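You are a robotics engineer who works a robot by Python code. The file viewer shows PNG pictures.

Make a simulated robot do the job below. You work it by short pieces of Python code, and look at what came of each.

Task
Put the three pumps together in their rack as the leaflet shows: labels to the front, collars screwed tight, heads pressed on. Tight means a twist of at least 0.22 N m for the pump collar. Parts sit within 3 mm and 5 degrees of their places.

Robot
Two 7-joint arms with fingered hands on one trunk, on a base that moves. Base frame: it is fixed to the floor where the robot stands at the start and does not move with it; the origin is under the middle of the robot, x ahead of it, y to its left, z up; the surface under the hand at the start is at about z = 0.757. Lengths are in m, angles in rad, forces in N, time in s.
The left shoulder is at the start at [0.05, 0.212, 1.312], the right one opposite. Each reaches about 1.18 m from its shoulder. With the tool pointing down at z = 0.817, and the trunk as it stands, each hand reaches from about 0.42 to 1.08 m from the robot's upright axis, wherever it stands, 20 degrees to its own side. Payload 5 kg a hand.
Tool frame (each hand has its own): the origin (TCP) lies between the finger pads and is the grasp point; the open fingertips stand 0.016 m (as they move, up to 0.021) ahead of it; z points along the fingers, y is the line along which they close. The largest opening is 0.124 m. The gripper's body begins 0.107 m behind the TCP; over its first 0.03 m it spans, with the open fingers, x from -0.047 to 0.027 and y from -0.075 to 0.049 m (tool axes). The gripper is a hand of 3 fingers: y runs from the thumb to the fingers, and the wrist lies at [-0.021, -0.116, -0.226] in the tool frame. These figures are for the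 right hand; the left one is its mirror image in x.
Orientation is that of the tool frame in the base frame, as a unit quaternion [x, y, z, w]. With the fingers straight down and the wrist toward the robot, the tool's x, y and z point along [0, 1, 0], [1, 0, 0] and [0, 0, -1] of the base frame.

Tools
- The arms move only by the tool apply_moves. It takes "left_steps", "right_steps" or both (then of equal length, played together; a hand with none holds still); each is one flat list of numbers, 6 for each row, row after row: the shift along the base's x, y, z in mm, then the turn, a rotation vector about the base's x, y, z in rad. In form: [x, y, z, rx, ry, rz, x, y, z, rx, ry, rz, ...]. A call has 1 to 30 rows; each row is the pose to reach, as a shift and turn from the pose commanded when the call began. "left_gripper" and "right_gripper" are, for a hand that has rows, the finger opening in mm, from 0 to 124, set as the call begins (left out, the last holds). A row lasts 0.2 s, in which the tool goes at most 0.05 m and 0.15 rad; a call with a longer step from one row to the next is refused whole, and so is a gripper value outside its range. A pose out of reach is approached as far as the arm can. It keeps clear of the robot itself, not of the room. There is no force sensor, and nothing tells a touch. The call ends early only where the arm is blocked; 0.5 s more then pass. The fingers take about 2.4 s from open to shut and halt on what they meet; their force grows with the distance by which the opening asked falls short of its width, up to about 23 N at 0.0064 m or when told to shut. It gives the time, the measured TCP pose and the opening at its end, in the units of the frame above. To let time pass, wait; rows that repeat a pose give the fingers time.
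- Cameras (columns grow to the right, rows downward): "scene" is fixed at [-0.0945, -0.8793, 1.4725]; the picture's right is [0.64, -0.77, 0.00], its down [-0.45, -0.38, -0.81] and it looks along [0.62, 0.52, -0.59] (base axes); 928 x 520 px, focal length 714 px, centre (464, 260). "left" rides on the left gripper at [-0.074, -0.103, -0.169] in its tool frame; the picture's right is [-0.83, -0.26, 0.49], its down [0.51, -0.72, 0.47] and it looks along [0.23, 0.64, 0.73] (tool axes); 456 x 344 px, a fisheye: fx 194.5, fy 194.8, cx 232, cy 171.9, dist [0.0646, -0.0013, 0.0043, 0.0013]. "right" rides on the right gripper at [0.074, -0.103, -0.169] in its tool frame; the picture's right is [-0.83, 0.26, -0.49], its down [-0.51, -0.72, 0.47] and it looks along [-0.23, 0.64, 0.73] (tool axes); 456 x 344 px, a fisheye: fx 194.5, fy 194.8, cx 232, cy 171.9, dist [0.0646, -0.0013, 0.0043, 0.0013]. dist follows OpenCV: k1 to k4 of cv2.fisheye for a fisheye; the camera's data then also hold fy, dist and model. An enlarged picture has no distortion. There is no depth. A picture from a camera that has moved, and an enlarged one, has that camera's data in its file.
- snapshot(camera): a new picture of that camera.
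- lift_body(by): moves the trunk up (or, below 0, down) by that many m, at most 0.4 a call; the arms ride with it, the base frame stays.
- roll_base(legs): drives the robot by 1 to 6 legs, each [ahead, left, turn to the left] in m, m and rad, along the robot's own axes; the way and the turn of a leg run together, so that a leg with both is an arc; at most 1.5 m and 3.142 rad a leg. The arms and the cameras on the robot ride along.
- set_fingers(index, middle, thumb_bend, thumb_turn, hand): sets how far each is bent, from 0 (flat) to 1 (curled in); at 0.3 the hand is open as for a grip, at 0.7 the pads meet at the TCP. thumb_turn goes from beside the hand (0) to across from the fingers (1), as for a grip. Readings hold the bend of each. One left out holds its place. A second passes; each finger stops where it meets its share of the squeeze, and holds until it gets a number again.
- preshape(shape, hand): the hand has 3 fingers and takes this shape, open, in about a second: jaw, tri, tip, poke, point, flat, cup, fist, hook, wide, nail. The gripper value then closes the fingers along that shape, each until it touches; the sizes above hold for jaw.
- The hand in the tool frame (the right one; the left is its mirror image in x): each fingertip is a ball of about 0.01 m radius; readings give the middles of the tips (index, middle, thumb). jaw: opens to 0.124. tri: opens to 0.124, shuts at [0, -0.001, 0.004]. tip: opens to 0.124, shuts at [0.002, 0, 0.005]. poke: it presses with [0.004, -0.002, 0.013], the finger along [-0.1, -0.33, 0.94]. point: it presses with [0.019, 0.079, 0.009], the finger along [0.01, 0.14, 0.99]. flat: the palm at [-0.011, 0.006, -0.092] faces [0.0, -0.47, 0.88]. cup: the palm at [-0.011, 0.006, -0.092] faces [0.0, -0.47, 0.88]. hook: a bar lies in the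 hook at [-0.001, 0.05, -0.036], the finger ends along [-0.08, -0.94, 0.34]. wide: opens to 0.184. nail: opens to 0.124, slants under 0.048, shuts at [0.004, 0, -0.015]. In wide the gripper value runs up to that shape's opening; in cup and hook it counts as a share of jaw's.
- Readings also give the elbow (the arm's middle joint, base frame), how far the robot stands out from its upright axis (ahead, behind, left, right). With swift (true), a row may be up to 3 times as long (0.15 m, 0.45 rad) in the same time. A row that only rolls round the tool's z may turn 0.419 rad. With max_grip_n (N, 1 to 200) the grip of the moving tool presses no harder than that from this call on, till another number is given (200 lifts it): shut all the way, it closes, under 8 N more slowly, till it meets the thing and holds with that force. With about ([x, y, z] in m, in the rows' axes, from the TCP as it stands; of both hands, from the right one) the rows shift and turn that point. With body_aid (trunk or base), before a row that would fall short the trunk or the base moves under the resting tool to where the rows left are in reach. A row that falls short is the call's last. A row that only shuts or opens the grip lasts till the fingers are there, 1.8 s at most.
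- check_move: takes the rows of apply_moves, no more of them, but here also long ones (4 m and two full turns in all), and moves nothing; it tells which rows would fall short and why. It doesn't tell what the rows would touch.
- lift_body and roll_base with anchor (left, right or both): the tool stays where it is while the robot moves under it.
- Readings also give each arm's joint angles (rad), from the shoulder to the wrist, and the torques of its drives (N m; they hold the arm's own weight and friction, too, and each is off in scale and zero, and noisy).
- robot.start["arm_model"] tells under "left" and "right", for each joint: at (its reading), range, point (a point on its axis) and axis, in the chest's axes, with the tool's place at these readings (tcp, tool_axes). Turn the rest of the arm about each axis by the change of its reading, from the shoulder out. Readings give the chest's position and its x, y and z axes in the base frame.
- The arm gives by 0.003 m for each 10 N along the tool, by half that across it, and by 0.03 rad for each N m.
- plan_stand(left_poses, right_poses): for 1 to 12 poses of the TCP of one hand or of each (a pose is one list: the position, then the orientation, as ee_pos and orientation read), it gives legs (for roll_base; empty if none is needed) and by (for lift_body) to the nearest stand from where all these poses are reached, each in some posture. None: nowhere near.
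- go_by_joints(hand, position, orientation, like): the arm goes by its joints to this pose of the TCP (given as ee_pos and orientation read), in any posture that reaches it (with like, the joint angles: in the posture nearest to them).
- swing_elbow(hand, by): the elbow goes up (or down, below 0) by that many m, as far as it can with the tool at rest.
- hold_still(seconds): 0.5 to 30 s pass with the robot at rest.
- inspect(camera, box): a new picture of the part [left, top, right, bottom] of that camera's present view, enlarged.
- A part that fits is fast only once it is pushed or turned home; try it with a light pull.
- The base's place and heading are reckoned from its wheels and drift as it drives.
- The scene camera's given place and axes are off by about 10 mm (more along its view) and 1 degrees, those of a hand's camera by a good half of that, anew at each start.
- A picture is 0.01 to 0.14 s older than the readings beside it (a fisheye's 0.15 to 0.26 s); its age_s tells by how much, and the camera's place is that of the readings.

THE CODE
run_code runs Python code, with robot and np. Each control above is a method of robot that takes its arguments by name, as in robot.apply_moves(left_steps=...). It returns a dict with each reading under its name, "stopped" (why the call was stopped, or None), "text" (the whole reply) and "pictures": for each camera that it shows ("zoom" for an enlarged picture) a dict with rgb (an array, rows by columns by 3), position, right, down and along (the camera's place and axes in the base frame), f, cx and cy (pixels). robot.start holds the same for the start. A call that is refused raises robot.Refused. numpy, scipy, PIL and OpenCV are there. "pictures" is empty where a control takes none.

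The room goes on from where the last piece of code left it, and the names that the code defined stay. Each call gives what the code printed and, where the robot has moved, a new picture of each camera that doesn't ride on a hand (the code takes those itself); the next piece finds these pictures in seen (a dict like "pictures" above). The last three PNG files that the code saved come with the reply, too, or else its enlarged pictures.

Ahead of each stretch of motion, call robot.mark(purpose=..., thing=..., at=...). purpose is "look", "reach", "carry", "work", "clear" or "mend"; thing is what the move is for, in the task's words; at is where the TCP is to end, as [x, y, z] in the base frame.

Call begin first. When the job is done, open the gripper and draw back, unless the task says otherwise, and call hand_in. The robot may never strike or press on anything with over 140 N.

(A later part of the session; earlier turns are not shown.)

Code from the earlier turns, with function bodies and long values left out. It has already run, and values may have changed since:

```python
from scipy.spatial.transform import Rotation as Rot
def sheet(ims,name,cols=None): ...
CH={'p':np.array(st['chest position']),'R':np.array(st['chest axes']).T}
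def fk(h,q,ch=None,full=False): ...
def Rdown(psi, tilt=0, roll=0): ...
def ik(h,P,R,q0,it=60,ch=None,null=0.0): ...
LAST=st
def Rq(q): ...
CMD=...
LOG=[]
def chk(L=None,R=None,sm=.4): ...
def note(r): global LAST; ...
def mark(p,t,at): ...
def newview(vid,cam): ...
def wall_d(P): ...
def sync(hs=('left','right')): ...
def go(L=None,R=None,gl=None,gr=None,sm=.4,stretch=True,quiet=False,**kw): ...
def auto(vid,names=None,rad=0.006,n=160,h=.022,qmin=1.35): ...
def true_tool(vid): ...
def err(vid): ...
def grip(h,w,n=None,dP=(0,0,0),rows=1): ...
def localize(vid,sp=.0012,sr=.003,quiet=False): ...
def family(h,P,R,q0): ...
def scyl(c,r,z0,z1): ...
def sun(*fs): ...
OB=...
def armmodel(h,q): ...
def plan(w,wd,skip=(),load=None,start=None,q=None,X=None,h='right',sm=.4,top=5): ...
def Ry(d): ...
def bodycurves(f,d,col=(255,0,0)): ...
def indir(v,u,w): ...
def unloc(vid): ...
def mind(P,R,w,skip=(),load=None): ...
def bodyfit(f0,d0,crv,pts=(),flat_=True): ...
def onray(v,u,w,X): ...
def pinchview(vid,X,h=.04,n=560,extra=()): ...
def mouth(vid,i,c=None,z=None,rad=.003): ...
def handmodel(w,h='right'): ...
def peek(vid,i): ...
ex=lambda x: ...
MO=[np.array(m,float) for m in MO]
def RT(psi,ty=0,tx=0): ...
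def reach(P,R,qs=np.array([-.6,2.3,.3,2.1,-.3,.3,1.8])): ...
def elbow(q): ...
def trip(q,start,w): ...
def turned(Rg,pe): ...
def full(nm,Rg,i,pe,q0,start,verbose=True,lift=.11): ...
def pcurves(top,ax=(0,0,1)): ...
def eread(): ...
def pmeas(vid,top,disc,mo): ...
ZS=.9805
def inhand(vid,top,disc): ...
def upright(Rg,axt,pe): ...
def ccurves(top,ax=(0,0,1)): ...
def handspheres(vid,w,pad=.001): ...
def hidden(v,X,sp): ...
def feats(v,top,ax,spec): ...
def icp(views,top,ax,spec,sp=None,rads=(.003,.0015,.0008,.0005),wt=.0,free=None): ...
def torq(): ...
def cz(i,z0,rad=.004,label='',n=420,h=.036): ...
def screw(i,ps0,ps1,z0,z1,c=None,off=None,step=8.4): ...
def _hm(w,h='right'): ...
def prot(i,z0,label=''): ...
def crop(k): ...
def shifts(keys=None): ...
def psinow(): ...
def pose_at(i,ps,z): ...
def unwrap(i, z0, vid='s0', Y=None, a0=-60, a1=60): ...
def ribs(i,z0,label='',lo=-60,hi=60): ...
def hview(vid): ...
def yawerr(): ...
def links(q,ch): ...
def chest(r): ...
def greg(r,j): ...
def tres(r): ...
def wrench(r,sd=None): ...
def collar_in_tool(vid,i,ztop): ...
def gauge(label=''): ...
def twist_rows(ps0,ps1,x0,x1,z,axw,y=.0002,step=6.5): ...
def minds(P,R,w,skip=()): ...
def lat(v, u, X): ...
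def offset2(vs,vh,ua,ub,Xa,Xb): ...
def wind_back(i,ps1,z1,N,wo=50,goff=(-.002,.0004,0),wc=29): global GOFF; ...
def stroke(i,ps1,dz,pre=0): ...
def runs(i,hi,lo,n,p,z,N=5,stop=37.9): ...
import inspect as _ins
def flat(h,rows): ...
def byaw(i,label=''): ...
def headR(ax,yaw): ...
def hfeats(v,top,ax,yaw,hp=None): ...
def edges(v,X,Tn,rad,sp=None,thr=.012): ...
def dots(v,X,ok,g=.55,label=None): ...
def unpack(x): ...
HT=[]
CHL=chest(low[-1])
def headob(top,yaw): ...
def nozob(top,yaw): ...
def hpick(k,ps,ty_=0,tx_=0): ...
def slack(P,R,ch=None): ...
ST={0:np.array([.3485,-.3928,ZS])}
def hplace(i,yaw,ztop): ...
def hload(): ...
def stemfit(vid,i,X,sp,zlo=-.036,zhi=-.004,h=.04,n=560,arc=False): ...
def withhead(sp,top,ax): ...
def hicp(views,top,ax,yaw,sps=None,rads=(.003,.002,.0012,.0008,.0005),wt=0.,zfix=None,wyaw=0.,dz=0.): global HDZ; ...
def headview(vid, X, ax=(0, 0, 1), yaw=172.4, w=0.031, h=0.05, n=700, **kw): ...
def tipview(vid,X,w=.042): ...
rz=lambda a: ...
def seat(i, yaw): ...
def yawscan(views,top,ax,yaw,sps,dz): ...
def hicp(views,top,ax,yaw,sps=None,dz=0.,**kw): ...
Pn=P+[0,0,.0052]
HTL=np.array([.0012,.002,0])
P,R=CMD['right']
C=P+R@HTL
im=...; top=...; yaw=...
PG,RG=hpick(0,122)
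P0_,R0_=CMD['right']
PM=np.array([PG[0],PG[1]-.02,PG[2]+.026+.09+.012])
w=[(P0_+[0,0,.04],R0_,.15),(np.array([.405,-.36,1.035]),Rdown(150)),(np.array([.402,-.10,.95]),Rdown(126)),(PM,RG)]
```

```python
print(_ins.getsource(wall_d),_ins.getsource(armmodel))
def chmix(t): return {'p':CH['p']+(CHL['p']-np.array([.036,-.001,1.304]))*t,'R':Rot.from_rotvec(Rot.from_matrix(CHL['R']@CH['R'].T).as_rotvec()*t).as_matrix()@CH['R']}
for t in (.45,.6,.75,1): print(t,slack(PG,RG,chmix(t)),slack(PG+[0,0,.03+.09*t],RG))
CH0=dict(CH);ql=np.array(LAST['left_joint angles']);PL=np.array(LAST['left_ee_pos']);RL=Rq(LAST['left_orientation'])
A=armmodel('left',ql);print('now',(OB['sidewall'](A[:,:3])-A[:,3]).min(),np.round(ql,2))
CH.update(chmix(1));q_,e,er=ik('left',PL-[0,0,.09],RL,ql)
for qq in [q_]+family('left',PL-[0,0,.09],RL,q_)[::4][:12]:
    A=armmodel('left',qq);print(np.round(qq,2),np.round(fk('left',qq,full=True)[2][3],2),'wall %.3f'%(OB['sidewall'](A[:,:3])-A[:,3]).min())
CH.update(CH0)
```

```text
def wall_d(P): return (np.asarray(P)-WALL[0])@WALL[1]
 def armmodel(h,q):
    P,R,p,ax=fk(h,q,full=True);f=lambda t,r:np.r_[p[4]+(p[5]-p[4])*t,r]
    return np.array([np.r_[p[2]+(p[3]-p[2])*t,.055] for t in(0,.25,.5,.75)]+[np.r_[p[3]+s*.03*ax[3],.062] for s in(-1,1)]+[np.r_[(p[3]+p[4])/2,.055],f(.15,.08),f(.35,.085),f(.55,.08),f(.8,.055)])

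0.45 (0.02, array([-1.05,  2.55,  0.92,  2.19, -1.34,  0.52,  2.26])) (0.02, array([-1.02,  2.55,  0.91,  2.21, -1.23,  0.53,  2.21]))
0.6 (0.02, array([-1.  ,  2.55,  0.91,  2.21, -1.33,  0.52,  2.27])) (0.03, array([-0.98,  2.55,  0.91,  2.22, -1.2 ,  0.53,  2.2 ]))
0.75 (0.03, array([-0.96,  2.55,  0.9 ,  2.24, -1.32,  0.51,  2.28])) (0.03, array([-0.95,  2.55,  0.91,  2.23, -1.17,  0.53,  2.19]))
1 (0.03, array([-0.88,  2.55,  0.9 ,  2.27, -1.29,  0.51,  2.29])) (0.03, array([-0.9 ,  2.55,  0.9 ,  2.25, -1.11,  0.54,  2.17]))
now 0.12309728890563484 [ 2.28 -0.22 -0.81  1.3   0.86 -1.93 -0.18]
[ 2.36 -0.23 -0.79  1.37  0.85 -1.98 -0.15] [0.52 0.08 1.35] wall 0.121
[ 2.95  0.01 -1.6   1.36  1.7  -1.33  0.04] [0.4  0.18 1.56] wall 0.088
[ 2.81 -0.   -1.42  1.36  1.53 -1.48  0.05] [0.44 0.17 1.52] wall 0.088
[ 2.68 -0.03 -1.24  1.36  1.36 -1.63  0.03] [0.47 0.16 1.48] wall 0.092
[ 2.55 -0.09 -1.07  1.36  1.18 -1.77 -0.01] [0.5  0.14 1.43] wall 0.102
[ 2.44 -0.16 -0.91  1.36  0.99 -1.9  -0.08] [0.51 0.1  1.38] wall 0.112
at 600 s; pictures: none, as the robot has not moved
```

```python
PM=PG+[0,0,.03+.06]
w=[(P0_+[0,0,.04],R0_,.15),(np.array([.405,-.36,1.035]),Rdown(150)),(np.array([.402,-.09,.94]),Rdown(126)),(PM,RG)]
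q=plan(w,.042,X=[HT[0]]);r=chk(R=w);assert 'every row' in r['text']
mark('reach','pump head for the lotion',PG)
go(R=w)
r=robot.lift_body(by=-.06);note(r);print(r['stopped'],r['right_ee_pos'],r['chest position'],r['left_ee_pos'],r['left_elbow'],np.round(r['right_joint angles'],2))
CMD['right'][0]=CMD['right'][0]-[0,0,.06];sync(('left',));print(np.round(eread()*1000,1))
newview('r163','right');ims=auto('r163');localize('r163');e,er=err('r163')
t_,y_,im=tipview('r163',HT[0]);sheet(im,'hd0.png')
```

```text
15 rows; q [-0.97  2.55  0.91  2.22 -1.18  0.53  2.2 ] elbow [ 0.47 -0.46  1.34] margins [0.18 0.02 1.66 0.22 1.68 0.49 0.81] err 0.000 step 0.29 view 0.133
  clear: stem1 4 (index r0), stem0 25 (index r2), stem2 41 (thumb r0), top1 46 (index r0), top2 57 (thumb r0)
15 rows: every row is in reach
right fingertips at the last pose, as now bent (base frame): [[0.384, 0.031, 0.88], [0.414, 0.009, 0.942], [0.418, -0.022, 0.881]]
15 rows
right t 604.3 cmd [0.4011 0.0053 0.8839] psi 122.0 err mm [-0.1 -0.6  0.1] mrad [ 5. -3. -1.] w 0.0397 q [-0.93  2.56  0.87  2.23 -1.14  0.5   2.16] elbow [ 0.47 -0.46  1.35]
None [0.4012, 0.0044, 0.8257] [0.0589, -0.0018, 1.2237] [0.6427, -0.2706, 1.4832] [0.5065, 0.0581, 1.3613] [-0.82  2.56  0.87  2.27 -1.18  0.49  2.22]
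[ 0.1 -0.9  1.8]
r163 VEX [ 1.2  1.   1.2 -0.4  1.  -0. ] {'ring1': 0.2, 'peg2': 0.3}
r163 camera says true-cmd mm [0.2 0.2 2.1] mrad [0.7 1.1 0.5]
head top [0.4004 0.0046 0.7938] axis [-0.001  0.003  1.   ] yaw 172.2 dz 1.0 n [109, 134] med 0.07
rim centre in tool [ 1.2 -0.4 36.7] want [ 1.  -0.3  4.5]
at 606 s; pictures: scene, hd0.png
```

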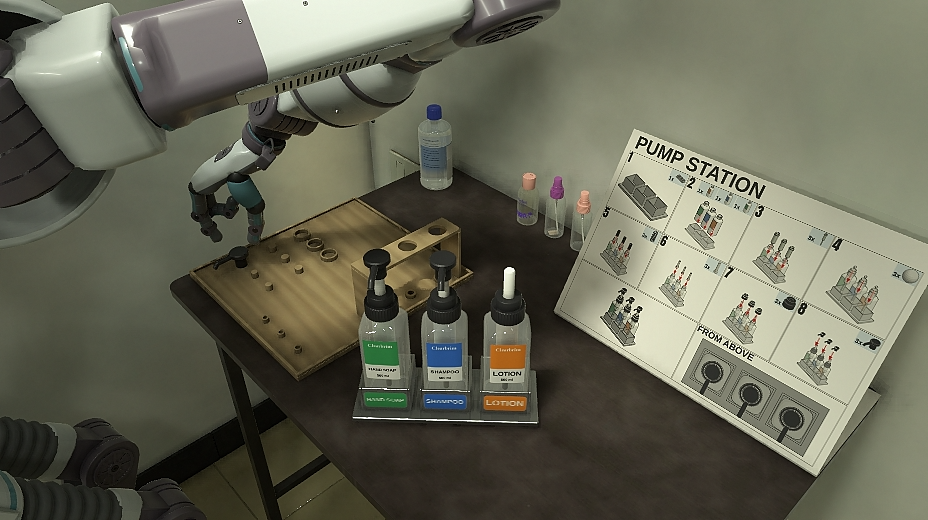

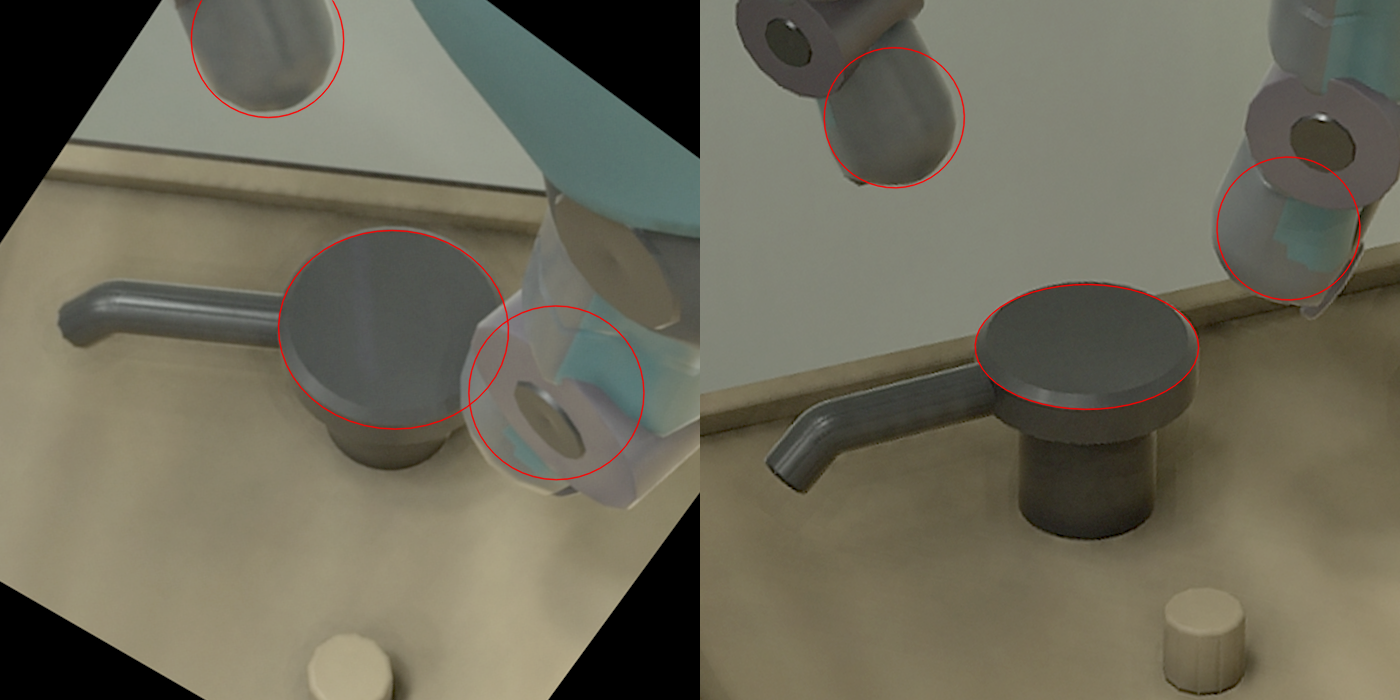

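```python
P,R=CMD['right'];PG2=P+R@np.array([.0002,-.0010,.0318])
r=chk(R=[(PG2,R)]);assert 'every row' in r['text']
go(R=[(PG2,R,.07)])
newview('r164','right');ims=auto('r164');localize('r164');e,er=err('r164')
t_,y_,im=tipview('r164',HT[0]);sheet(im,'hd0.png')
```

```text
3 rows: every row is in reach
right fingertips at the last pose, as now bent (base frame): [[0.384, 0.03, 0.789], [0.415, 0.008, 0.851], [0.419, -0.023, 0.79]]
5 rows
right t 607.1 cmd [0.4014 0.0044 0.7921] psi 122.0 err mm [ 1.9 -1.1  1.9] mrad [-1.  2.  1.] w 0.0397 q [-0.88  2.55  0.88  2.25 -1.26  0.5   2.25] elbow [ 0.49 -0.46  1.26]
r164 VEX [ 0.6 -0.3  1.3  1.   0.5  0. ] {'ring1': 0.1, 'peg2': 0.1}
r164 camera says true-cmd mm [0.1 0.4 1.3] mrad [0.2 2.8 0.8]
head top [0.4009 0.0052 0.7932] axis [-0.003  0.004  1.   ] yaw 172.0 dz -0.1 n [119, 133] med 0.07
rim centre in tool [0.3 0.7 4.6] want [ 1.  -0.3  4.5]
at 607 s; pictures: scene, hd0.png
```

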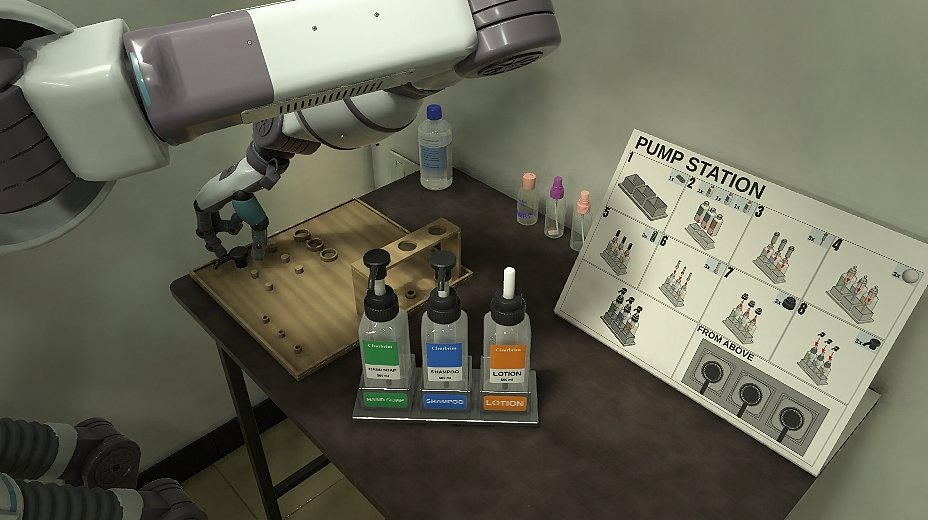

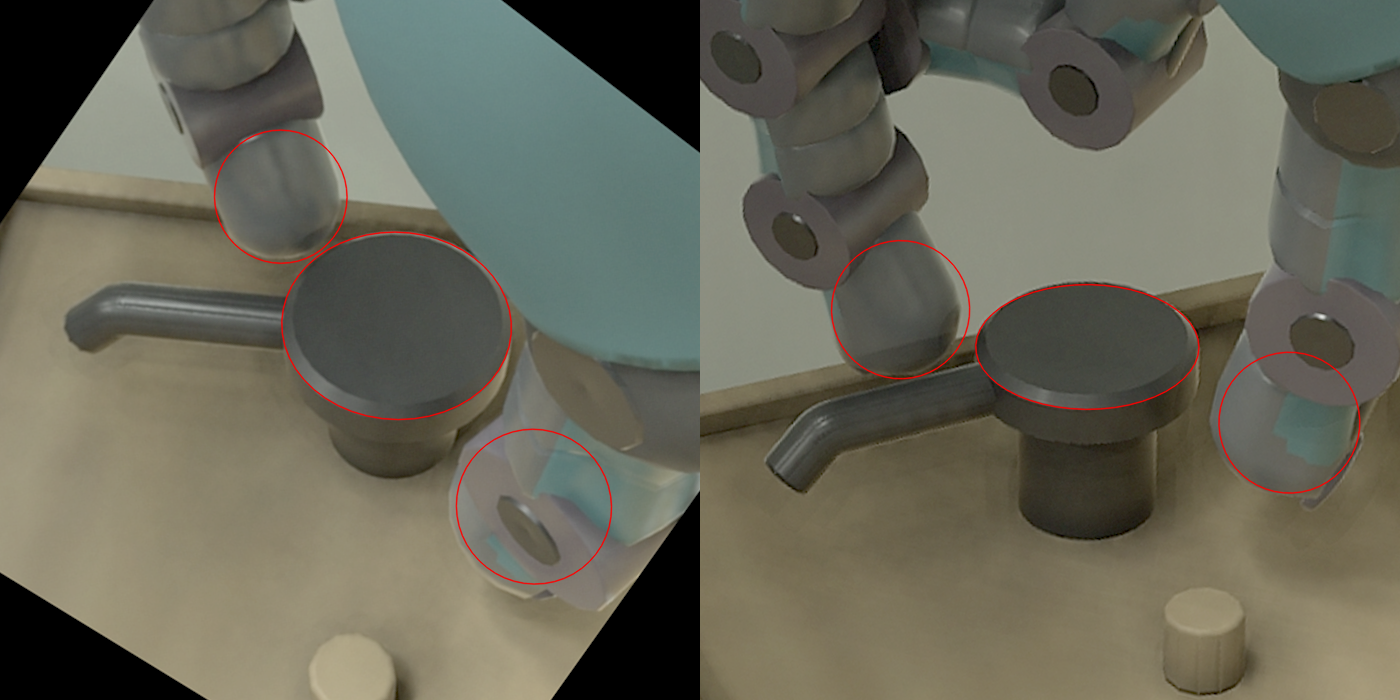

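```python
P,R=CMD['right'];PG3=P+R@np.array([-.0005,0,-.0011])
go(R={'rows':[(PG3,R)]},quiet=True)
r=grip('right',22,10,rows=3)
assert .026<r['right_gripper_width']<.036
mark('carry','pump head for the lotion',[MO[2][0],MO[2][1],.99])
go(R=[(PG3+[0,0,.036],R,.08)])
top,ax,yaw,im=headview('r165',t_+[0,0,.036])
sheet(im,'hd0.png')
OB.pop('head1');DY=yaw-psinow();Pt,Rt=true_tool('r165');HTL=np.round((top+[0,0,HDZ]-Pt)@Rt,4);print(HTL)
ST[2]=np.array([.4432,-.5195,ZS])
PH,RH=hplace(2,218.0,ZS+.008+.0283)
w=[(np.array([.42,-.13,.95]),Rdown(132)),(np.array([.445,-.33,1.03]),Rdown(152)),(np.array([.455,-.46,1.036]),Rdown(164)),(PH+[.002,.01,.006],RH),(PH,RH,.1)]
print('low trunk');q=plan(w,.031,load=hload(),X=[ST[2],ST[2]+[0,0,.04]])
CH1=dict(CH);CH.update(CH0);st=(CMD['right'][0]+[0,0,.06],R);q1=ik('right',*st,LAST['right_joint angles'])[0]
print('high trunk',np.round(q1,2));q=plan(w,.031,load=hload(),X=[ST[2],ST[2]+[0,0,.04]],start=st,q=q1);CH.update(CH1)
```

```text
t 609.3 w 0.0282 tips [[0.0016, 0.0219, 0.0052], [-0.0134, -0.0045, -0.0679], [0.0001, -0.0259, 0.0027]]
5 rows
right t 610.8 cmd [0.4018 0.0047 0.8292] psi 122.0 err mm [ 1.  -2.3  2.6] mrad [-1.  2.  1.] w 0.0273 q [-0.82  2.53  0.91  2.28 -1.19  0.54  2.24] elbow [ 0.48 -0.46  1.28]
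head top [0.401  0.0038 0.8301] axis [0.006 0.001 1.   ] yaw 175.2 dz -2.7 n [98, 119] med 0.07
   top in tool [0.7 2.4 4. ] axis in tool [-0.003 -0.002 -1.   ] yaw-psi 53.2 bottom [0.4008 0.0038 0.8018]
[0.0007 0.0024 0.004 ]
low trunk
16 rows; q [ 0.01  1.73  0.49  1.94 -1.01  1.99  0.78] elbow [ 0.15 -0.68  1.27] margins [0.34 0.06 1.51 0.19 1.68 0.02 0.79] err 0.000 step 0.30 view -0.032 -0.030
  clear: stem2 8 (load r15), stem1 22 (load r11), tray 39 (load r0), stem0 43 (load r10), top2 47 (load r15)
high trunk [-0.95  2.55  0.9   2.23 -1.17  0.53  2.19]
16 rows; q [-0.66  1.71  0.94  1.9  -1.12  1.92  0.75] elbow [ 0.15 -0.68  1.31] margins [0.2  0.05 1.6  0.26 1.72 0.09 0.85] err 0.000 step 0.12 view -0.019 -0.027
  clear: stem2 8 (load r15), stem1 20 (load r11), stem0 43 (load r10), top2 47 (load r15), bottle2 63 (load r15)
at 611 s; pictures: scene, hd0.png
```

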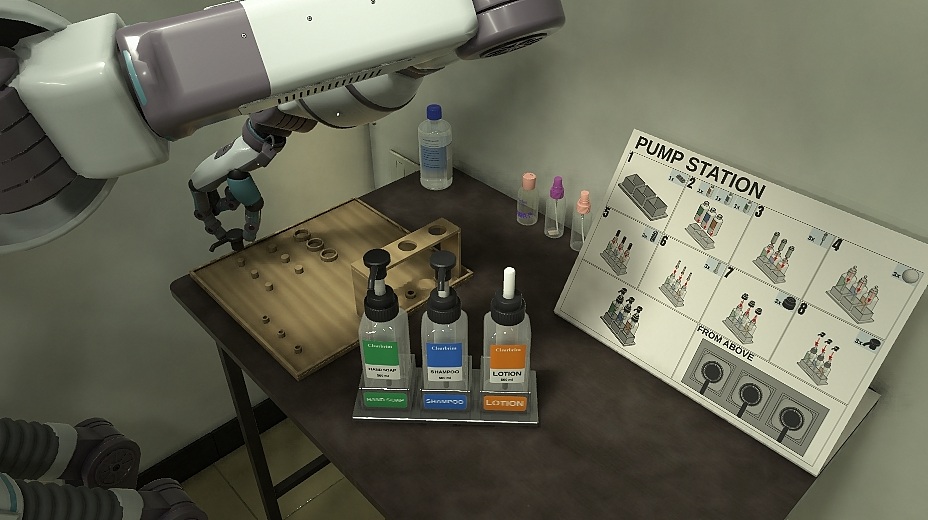

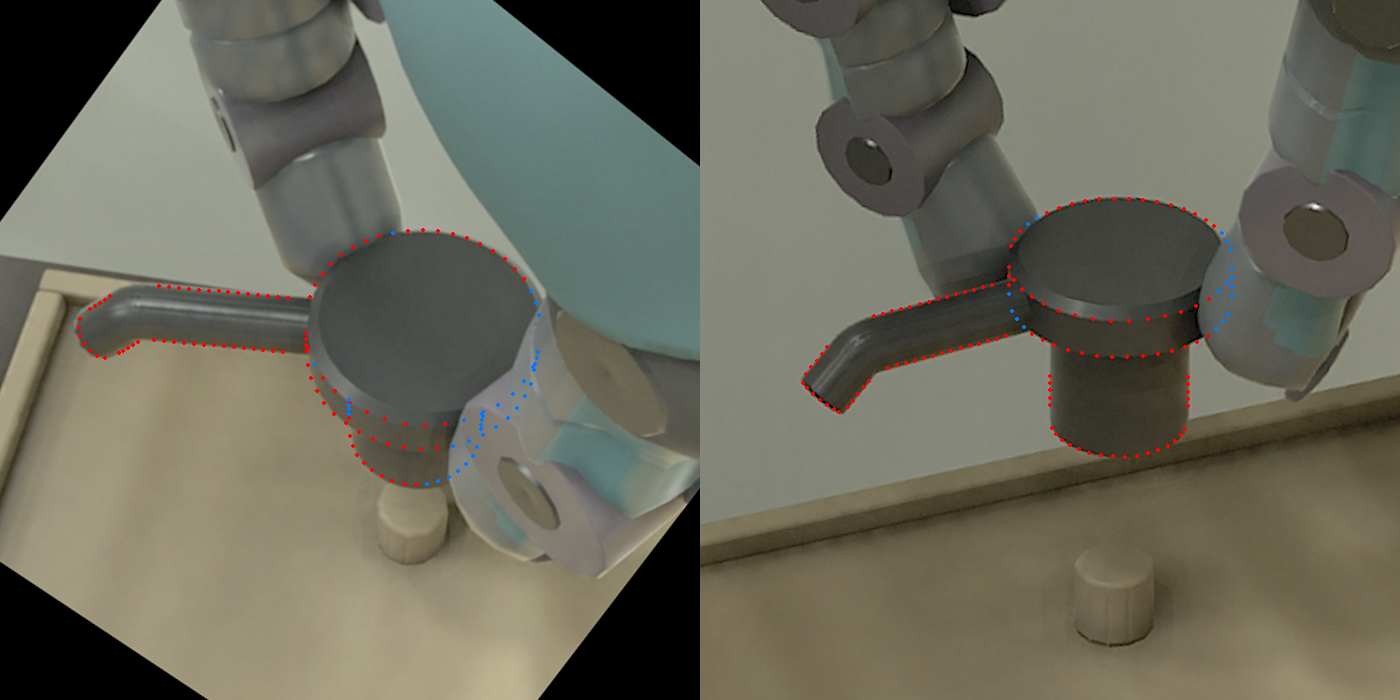

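```python
HTL=np.array([.0008,.002,.002])
r=robot.lift_body(by=.06);note(r);print(r['stopped'],r['right_ee_pos'],r['chest position'],r['left_ee_pos'],r['left_elbow'],np.round(r['right_joint angles'],2),r['right_gripper_width'])
assert not r['stopped']
CMD['right'][0]=CMD['right'][0]+[0,0,.06];sync(('left',));print(np.round(eread()*1000,1));assert np.abs(eread()).max()<.006
PH,RH=hplace(2,218.0,ZS+.008+.0283)
w=[(np.array([.42,-.13,.96]),Rdown(132)),(np.array([.448,-.33,1.03]),Rdown(152)),(np.array([.458,-.46,1.034]),Rdown(163)),(PH+[.002,.01,.006],RH),(PH,RH,.1)]
q=plan(w,.031,load=hload());r=chk(R=w);assert 'every row' in r['text']
go(R=w)
assert LAST['right_joint angles'][1]>1.6
r=robot.swing_elbow(hand='right',by=.13);note(r);print(r['stopped'],np.round(r['right_joint angles'],2),r['right_elbow'],np.round(eread()*1000,1))
top,ax,yaw,im=headview('r166',PH+RH@HTL+eread(),yaw=218)
S,im2=stemfit('r166',2,ST[2],withhead(handspheres('r166',.031),top+[0,0,HDZ/2],ax),zhi=-.008)
print('offset stem-bottom',np.round((S-(top-.0283*ax))*1000,1))
sheet(im,'hd0.png');sheet(im2,'hd1.png')
```

```text
None [0.4018, 0.0048, 0.8888] [0.0467, -0.0006, 1.2793] [0.6455, -0.2708, 1.5409] [0.4942, 0.0475, 1.4112] [-0.88  2.56  0.88  2.25 -1.12  0.51  2.16] 0.0273
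[-0.   0.1 -0.4]
16 rows; q [-0.59  1.7   0.9   1.91 -1.11  1.93  0.76] elbow [ 0.15 -0.68  1.3 ] margins [0.27 0.03 1.63 0.24 1.75 0.08 0.87] err 0.000 step 0.12 
  clear: stem2 8 (load r15), stem1 22 (load r11), stem0 47 (load r10), top2 47 (load r15), bottle2 63 (load r15)
16 rows: every row is in reach
right fingertips at the last pose, as now bent (base frame): [[0.424, -0.515, 1.015], [0.452, -0.508, 1.091], [0.47, -0.526, 1.017]]
16 rows
right t 615.9 cmd [ 0.4453 -0.5193  1.0188] psi 164.8 err mm [ 1.3 -0.3  3.3] mrad [ 3. -0. -0.] w 0.0274 q [-0.58  1.7   0.9   1.91 -1.11  1.93  0.76] elbow [ 0.15 -0.68  1.3 ]
None [-0.01  1.96  0.13  1.91 -0.94  1.67  0.6 ] [0.1769, -0.654, 1.4207] [ 2.5 -0.4  1.7]
head top [ 0.4463 -0.5207  1.0207] axis [-0.002  0.009  1.   ] yaw 217.6 dz -0.8 n [100, 105] med 0.08
   top in tool [ 1.7 -0.5 -0.4] axis in tool [-0.009  0.003 -1.   ] yaw-psi 52.8 bottom [ 0.4464 -0.5209  0.9924]
stem [ 0.4422 -0.5185  0.9805] [25, 28]
offset stem-bottom [ -4.1   2.4 -11.9]
at 618 s; pictures: scene, hd0.png, hd1.png
```

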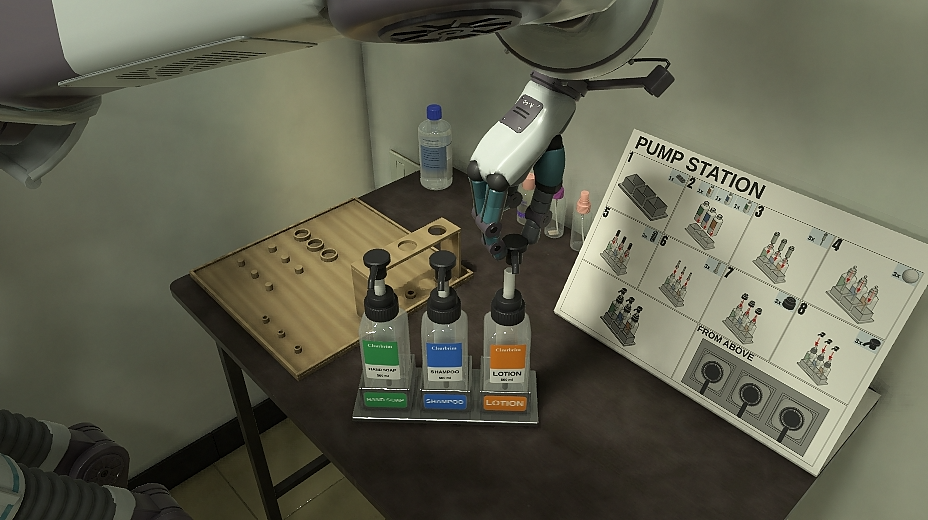

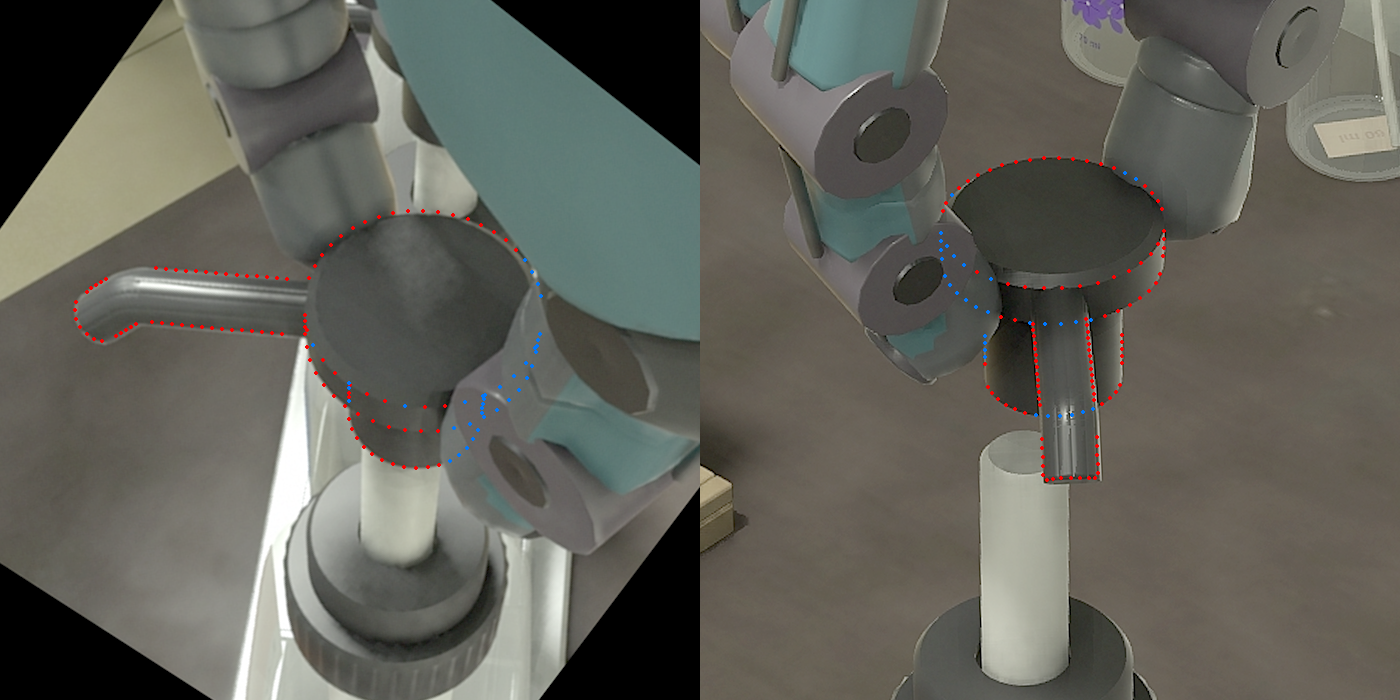

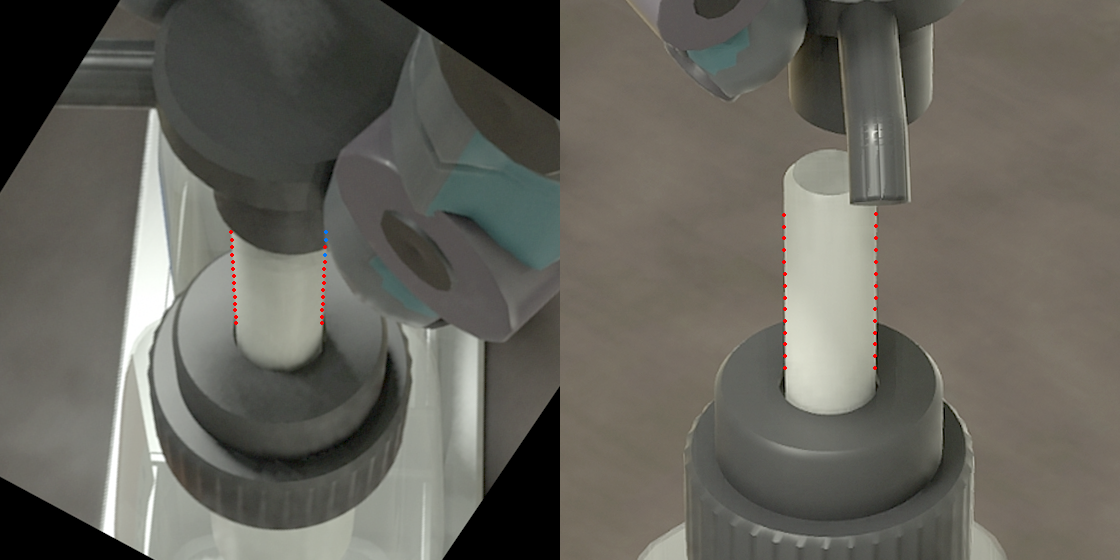

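```python
P,R=CMD['right']
go(R=[(P+[-.0033,.0022,-.0093],R,.04)]);gauge('above')
top,ax,yaw,im=headview('r167',top+[-.004,.0023,-.0093],yaw=217.6)
S,im2=stemfit('r167',2,S,withhead(handspheres('r167',.031),top+[0,0,HDZ/2],ax),zhi=-.014)
print('offset stem-bottom',np.round((S-(top-.0283*ax))*1000,1))
sheet(im,'hd0.png');sheet(im2,'hd1.png')
```

```text
4 rows
right t 619.1 cmd [ 0.442  -0.5171  1.0095] psi 164.8 err mm [ 0.9 -0.2  1.5] mrad [ 0.  0. -0.] w 0.0282 q [-0.03  1.96  0.12  1.92 -0.96  1.65  0.6 ] elbow [ 0.18 -0.66  1.42]
   above Mz 0.07 F tool [-0.   0.4  0.8] yaw lag -0.4 tips [[0.0016, 0.0219, 0.0052], [-0.013, -0.0029, -0.0709], [0.0018, -0.0238, 0.0028]] eread [ 0.9 -0.2  1.5]
head top [ 0.4424 -0.5195  1.0099] axis [-0.015  0.016  1.   ] yaw 215.4 dz -2.7 n [94, 103] med 0.08
   top in tool [1.5 1.3 2.4] axis in tool [-0.012  0.016 -1.   ] yaw-psi 50.6 bottom [ 0.4428 -0.5199  0.9816]
stem [ 0.4417 -0.5189  0.9805] [18, 28]
offset stem-bottom [-1.1  1.1 -1.1]
at 619 s; pictures: scene, hd0.png, hd1.png
```

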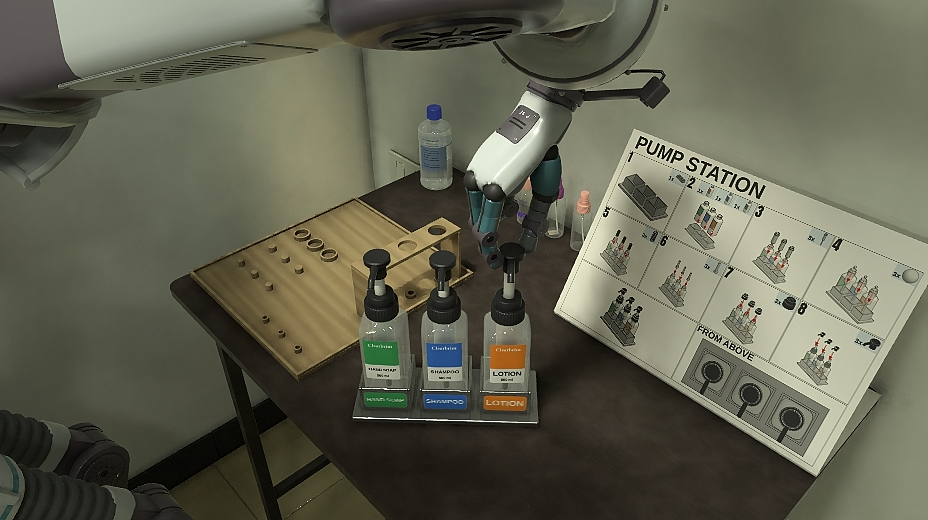

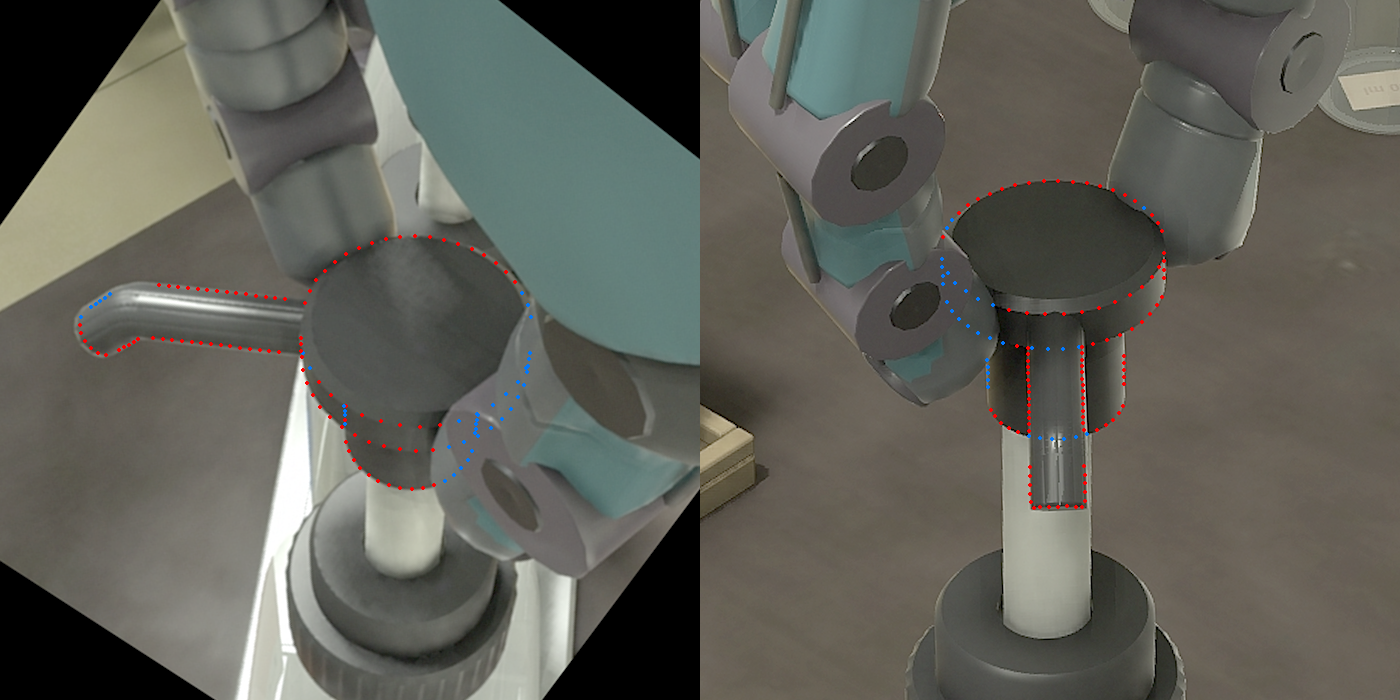

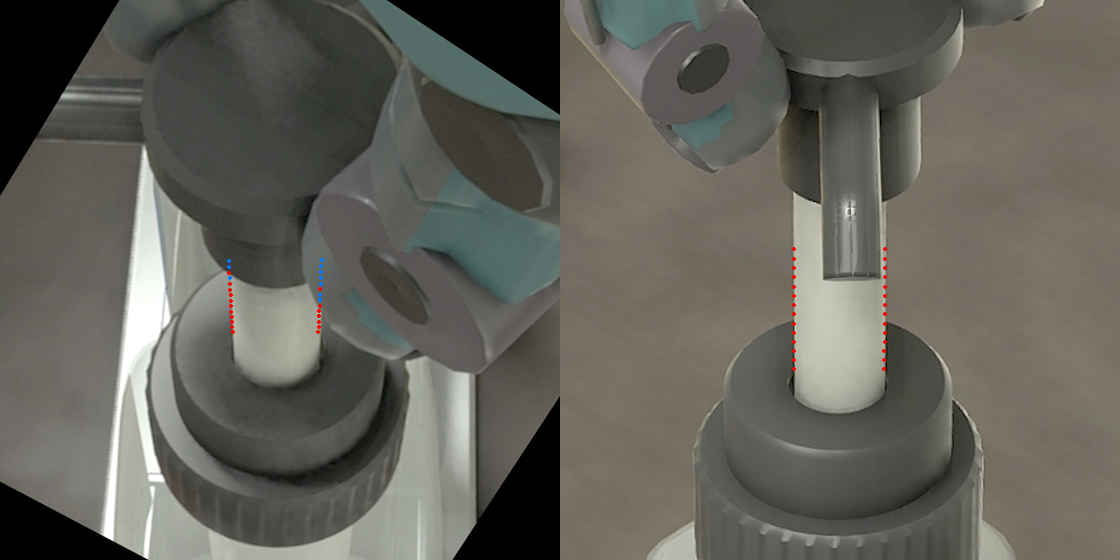

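```python
P,R=CMD['right'];Pa=P+[-.0009,.0009,0]
go(R={'rows':[(Pa,R),(Pa+[0,0,-.0015],R),(Pa+[0,0,-.0045],R),(Pa+[0,0,-.0072],R)]});gauge('entering')
top,ax,yaw,im=headview('r168',top+[-.001,.001,-.005],yaw=216.5)
S,im2=stemfit('r168',2,S,withhead(handspheres('r168',.031),top+[0,0,HDZ/2],ax),zhi=-.02)
print('offset stem-bottom',np.round((S-(top-.0283*ax))*1000,1))
sheet(im,'hd0.png')
```

```text
4 rows
right t 620.1 cmd [ 0.4411 -0.5162  1.0023] psi 164.8 err mm [0.7 0.8 1.9] mrad [ 0.  0. -0.] w 0.0274 q [-0.04  1.96  0.13  1.92 -0.96  1.64  0.6 ] elbow [ 0.18 -0.66  1.42]
   entering Mz -0.00 F tool [-0.2 -0.3  3.2] yaw lag -0.4 tips [[0.0016, 0.0219, 0.0052], [-0.013, -0.0029, -0.0709], [0.0009, -0.0254, 0.0031]] eread [0.7 0.8 1.9]
head top [ 0.4418 -0.5171  1.0047] axis [0.01  0.031 0.999] yaw 217.3 dz -1.1 n [102, 101] med 0.10
   top in tool [ 1.5 -0.   0.4] axis in tool [-0.035 -0.002 -0.999] yaw-psi 52.5 bottom [ 0.4415 -0.518   0.9764]
stem [ 0.442  -0.5179  0.9805] [24, 28]
offset stem-bottom [0.4 0.1 4.1]
at 620 s; pictures: scene, hd0.png
```

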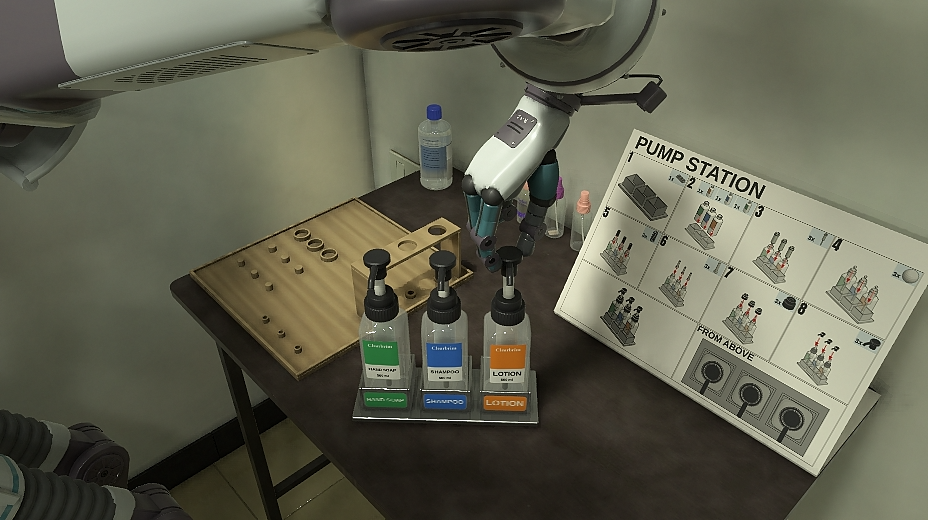

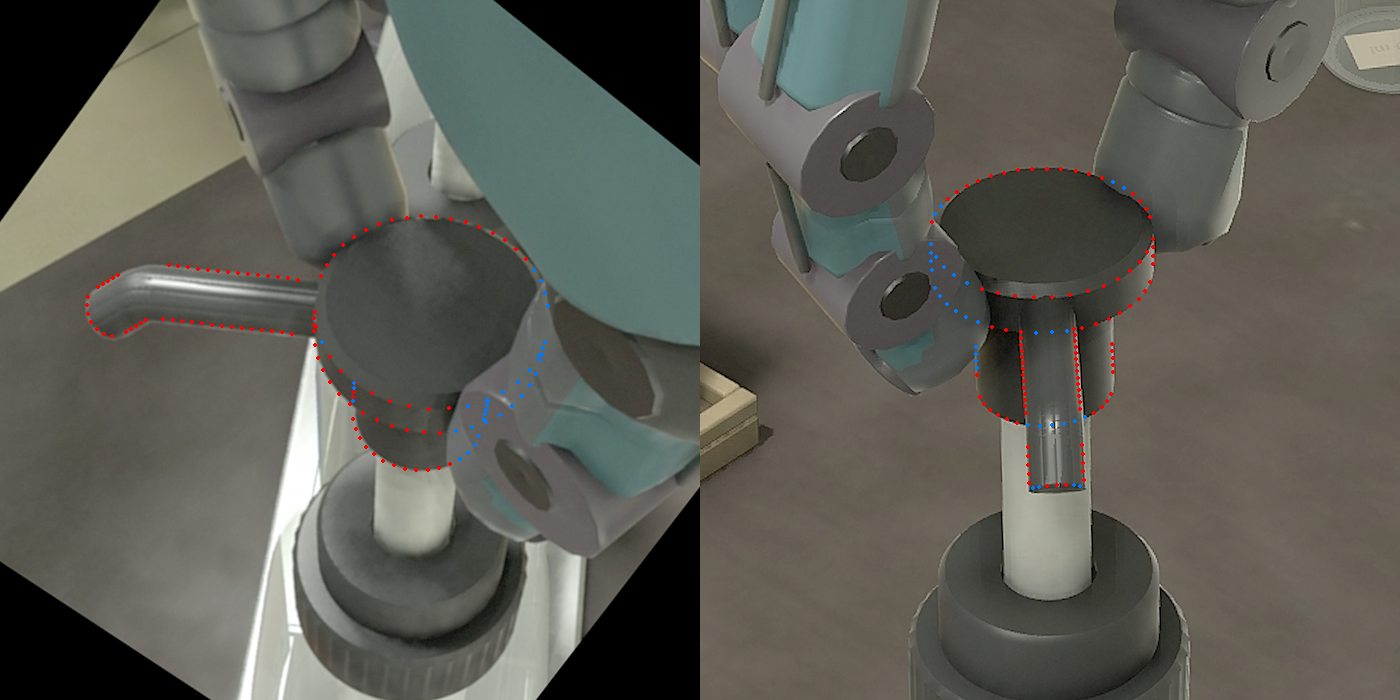

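```python
P,R=CMD['right']
mark('work','pump head for the lotion',P-[0,0,.0145])
go(R={'rows':[(P+[.0002*min(1,k/2),-.0008*min(1,k/2),-z_],R) for k,z_ in enumerate((0,.002,.0045,.007,.0095,.012,.0145),1)]},max_grip_n=200);gauge('home')
top,ax,yaw,im=headview('r169',top+[0,-.001,-.0085],yaw=217.5)
sheet(im,'hd0.png')
```

```text
7 rows
right t 621.9 cmd [ 0.4413 -0.517   0.9878] psi 164.8 err mm [-0.  -0.6  7.1] mrad [-4. -5.  1.] w 0.0277 q [-0.06  1.96  0.13  1.92 -0.97  1.62  0.59] elbow [ 0.18 -0.65  1.41]
   home Mz 0.00 F tool [ 0.1  0.3 15.6] yaw lag 1.1 tips [[0.0016, 0.0219, 0.0052], [-0.013, -0.0029, -0.0709], [0.0011, -0.0241, 0.0036]] eread [-0.  -0.6  7.1]
head top [ 0.44   -0.5189  0.9967] axis [-0.007  0.008  1.   ] yaw 217.4 dz -0.8 n [96, 104] med 0.08
   top in tool [ 1.4  0.4 -1. ] axis in tool [-0.006  0.003 -1.   ] yaw-psi 52.6 bottom [ 0.4402 -0.5191  0.9684]
at 623 s; pictures: scene, hd0.png
```

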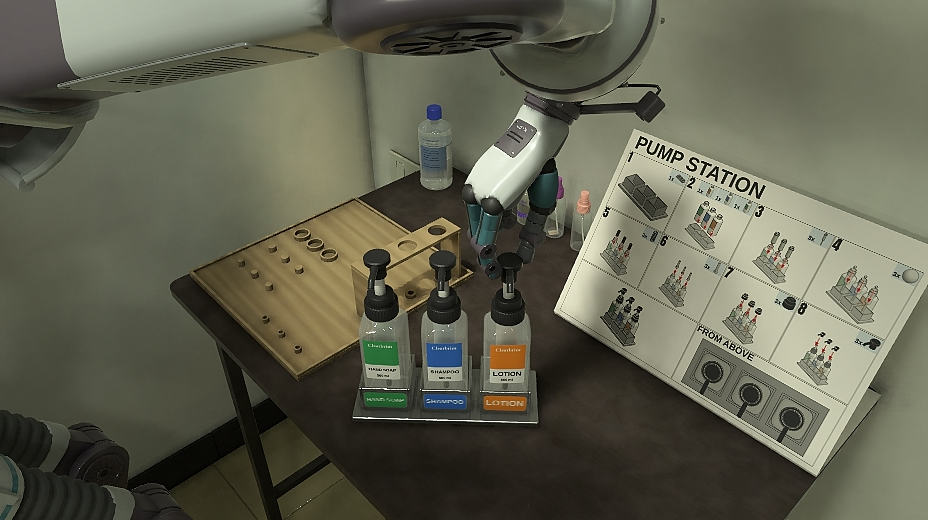

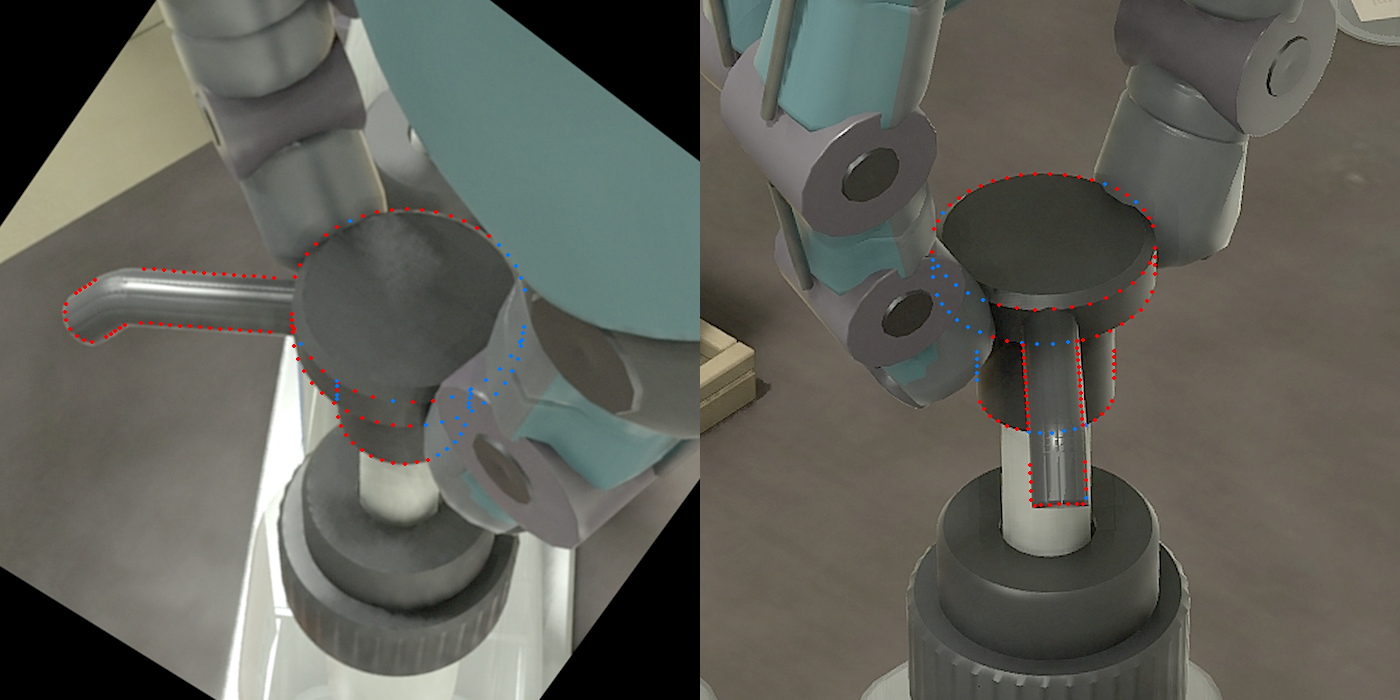

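```python
P,R=CMD['right']
go(R={'rows':[(P+[0,0,-.0025],R)]},quiet=True);gauge('stop')
top2,ax,yaw,im=headview('r170',top,yaw=217.5)
assert top2[2]>top[2]-.0015
go(R={'rows':[(P+[0,0,z_],R) for z_ in(.002,.0058)]},quiet=True);gauge('eased')
top,ax,yaw,im=headview('r171',top,yaw=217.5);y,im2=byaw(2)
sheet(im,'hd0.png')
```

```text
stop Mz 0.03 F tool [-0.   0.8 18.9] yaw lag 1.1 tips [[0.0016, 0.0219, 0.0052], [-0.013, -0.0029, -0.0709], [0.0011, -0.0241, 0.0036]] eread [ 0.6 -0.7  8. ]
head top [ 0.4398 -0.5186  0.9966] axis [-0.011  0.01   1.   ] yaw 218.5 dz -0.6 n [97, 100] med 0.08
   top in tool [ 1.4  0.4 -1.7] axis in tool [-0.007  0.006 -1.   ] yaw-psi 53.7 bottom [ 0.4401 -0.5189  0.9683]
   eased Mz 0.03 F tool [-0.4 -0.3  1.5] yaw lag 1.1 tips [[0.0016, 0.0219, 0.0052], [-0.013, -0.0029, -0.0709], [0.0001, -0.0238, 0.0031]] eread [-0.3  0.1  1.1]
head top [ 0.4402 -0.519   0.9966] axis [-0.02   0.008  1.   ] yaw 219.6 dz -1.2 n [99, 99] med 0.10
   top in tool [0.9 1.5 1. ] axis in tool [-0.004  0.018 -1.   ] yaw-psi 54.7 bottom [ 0.4407 -0.5193  0.9683]
   bottle 2  yaw 2.8 side 1.1 back 1.4
at 624 s; pictures: scene, hd0.png
```

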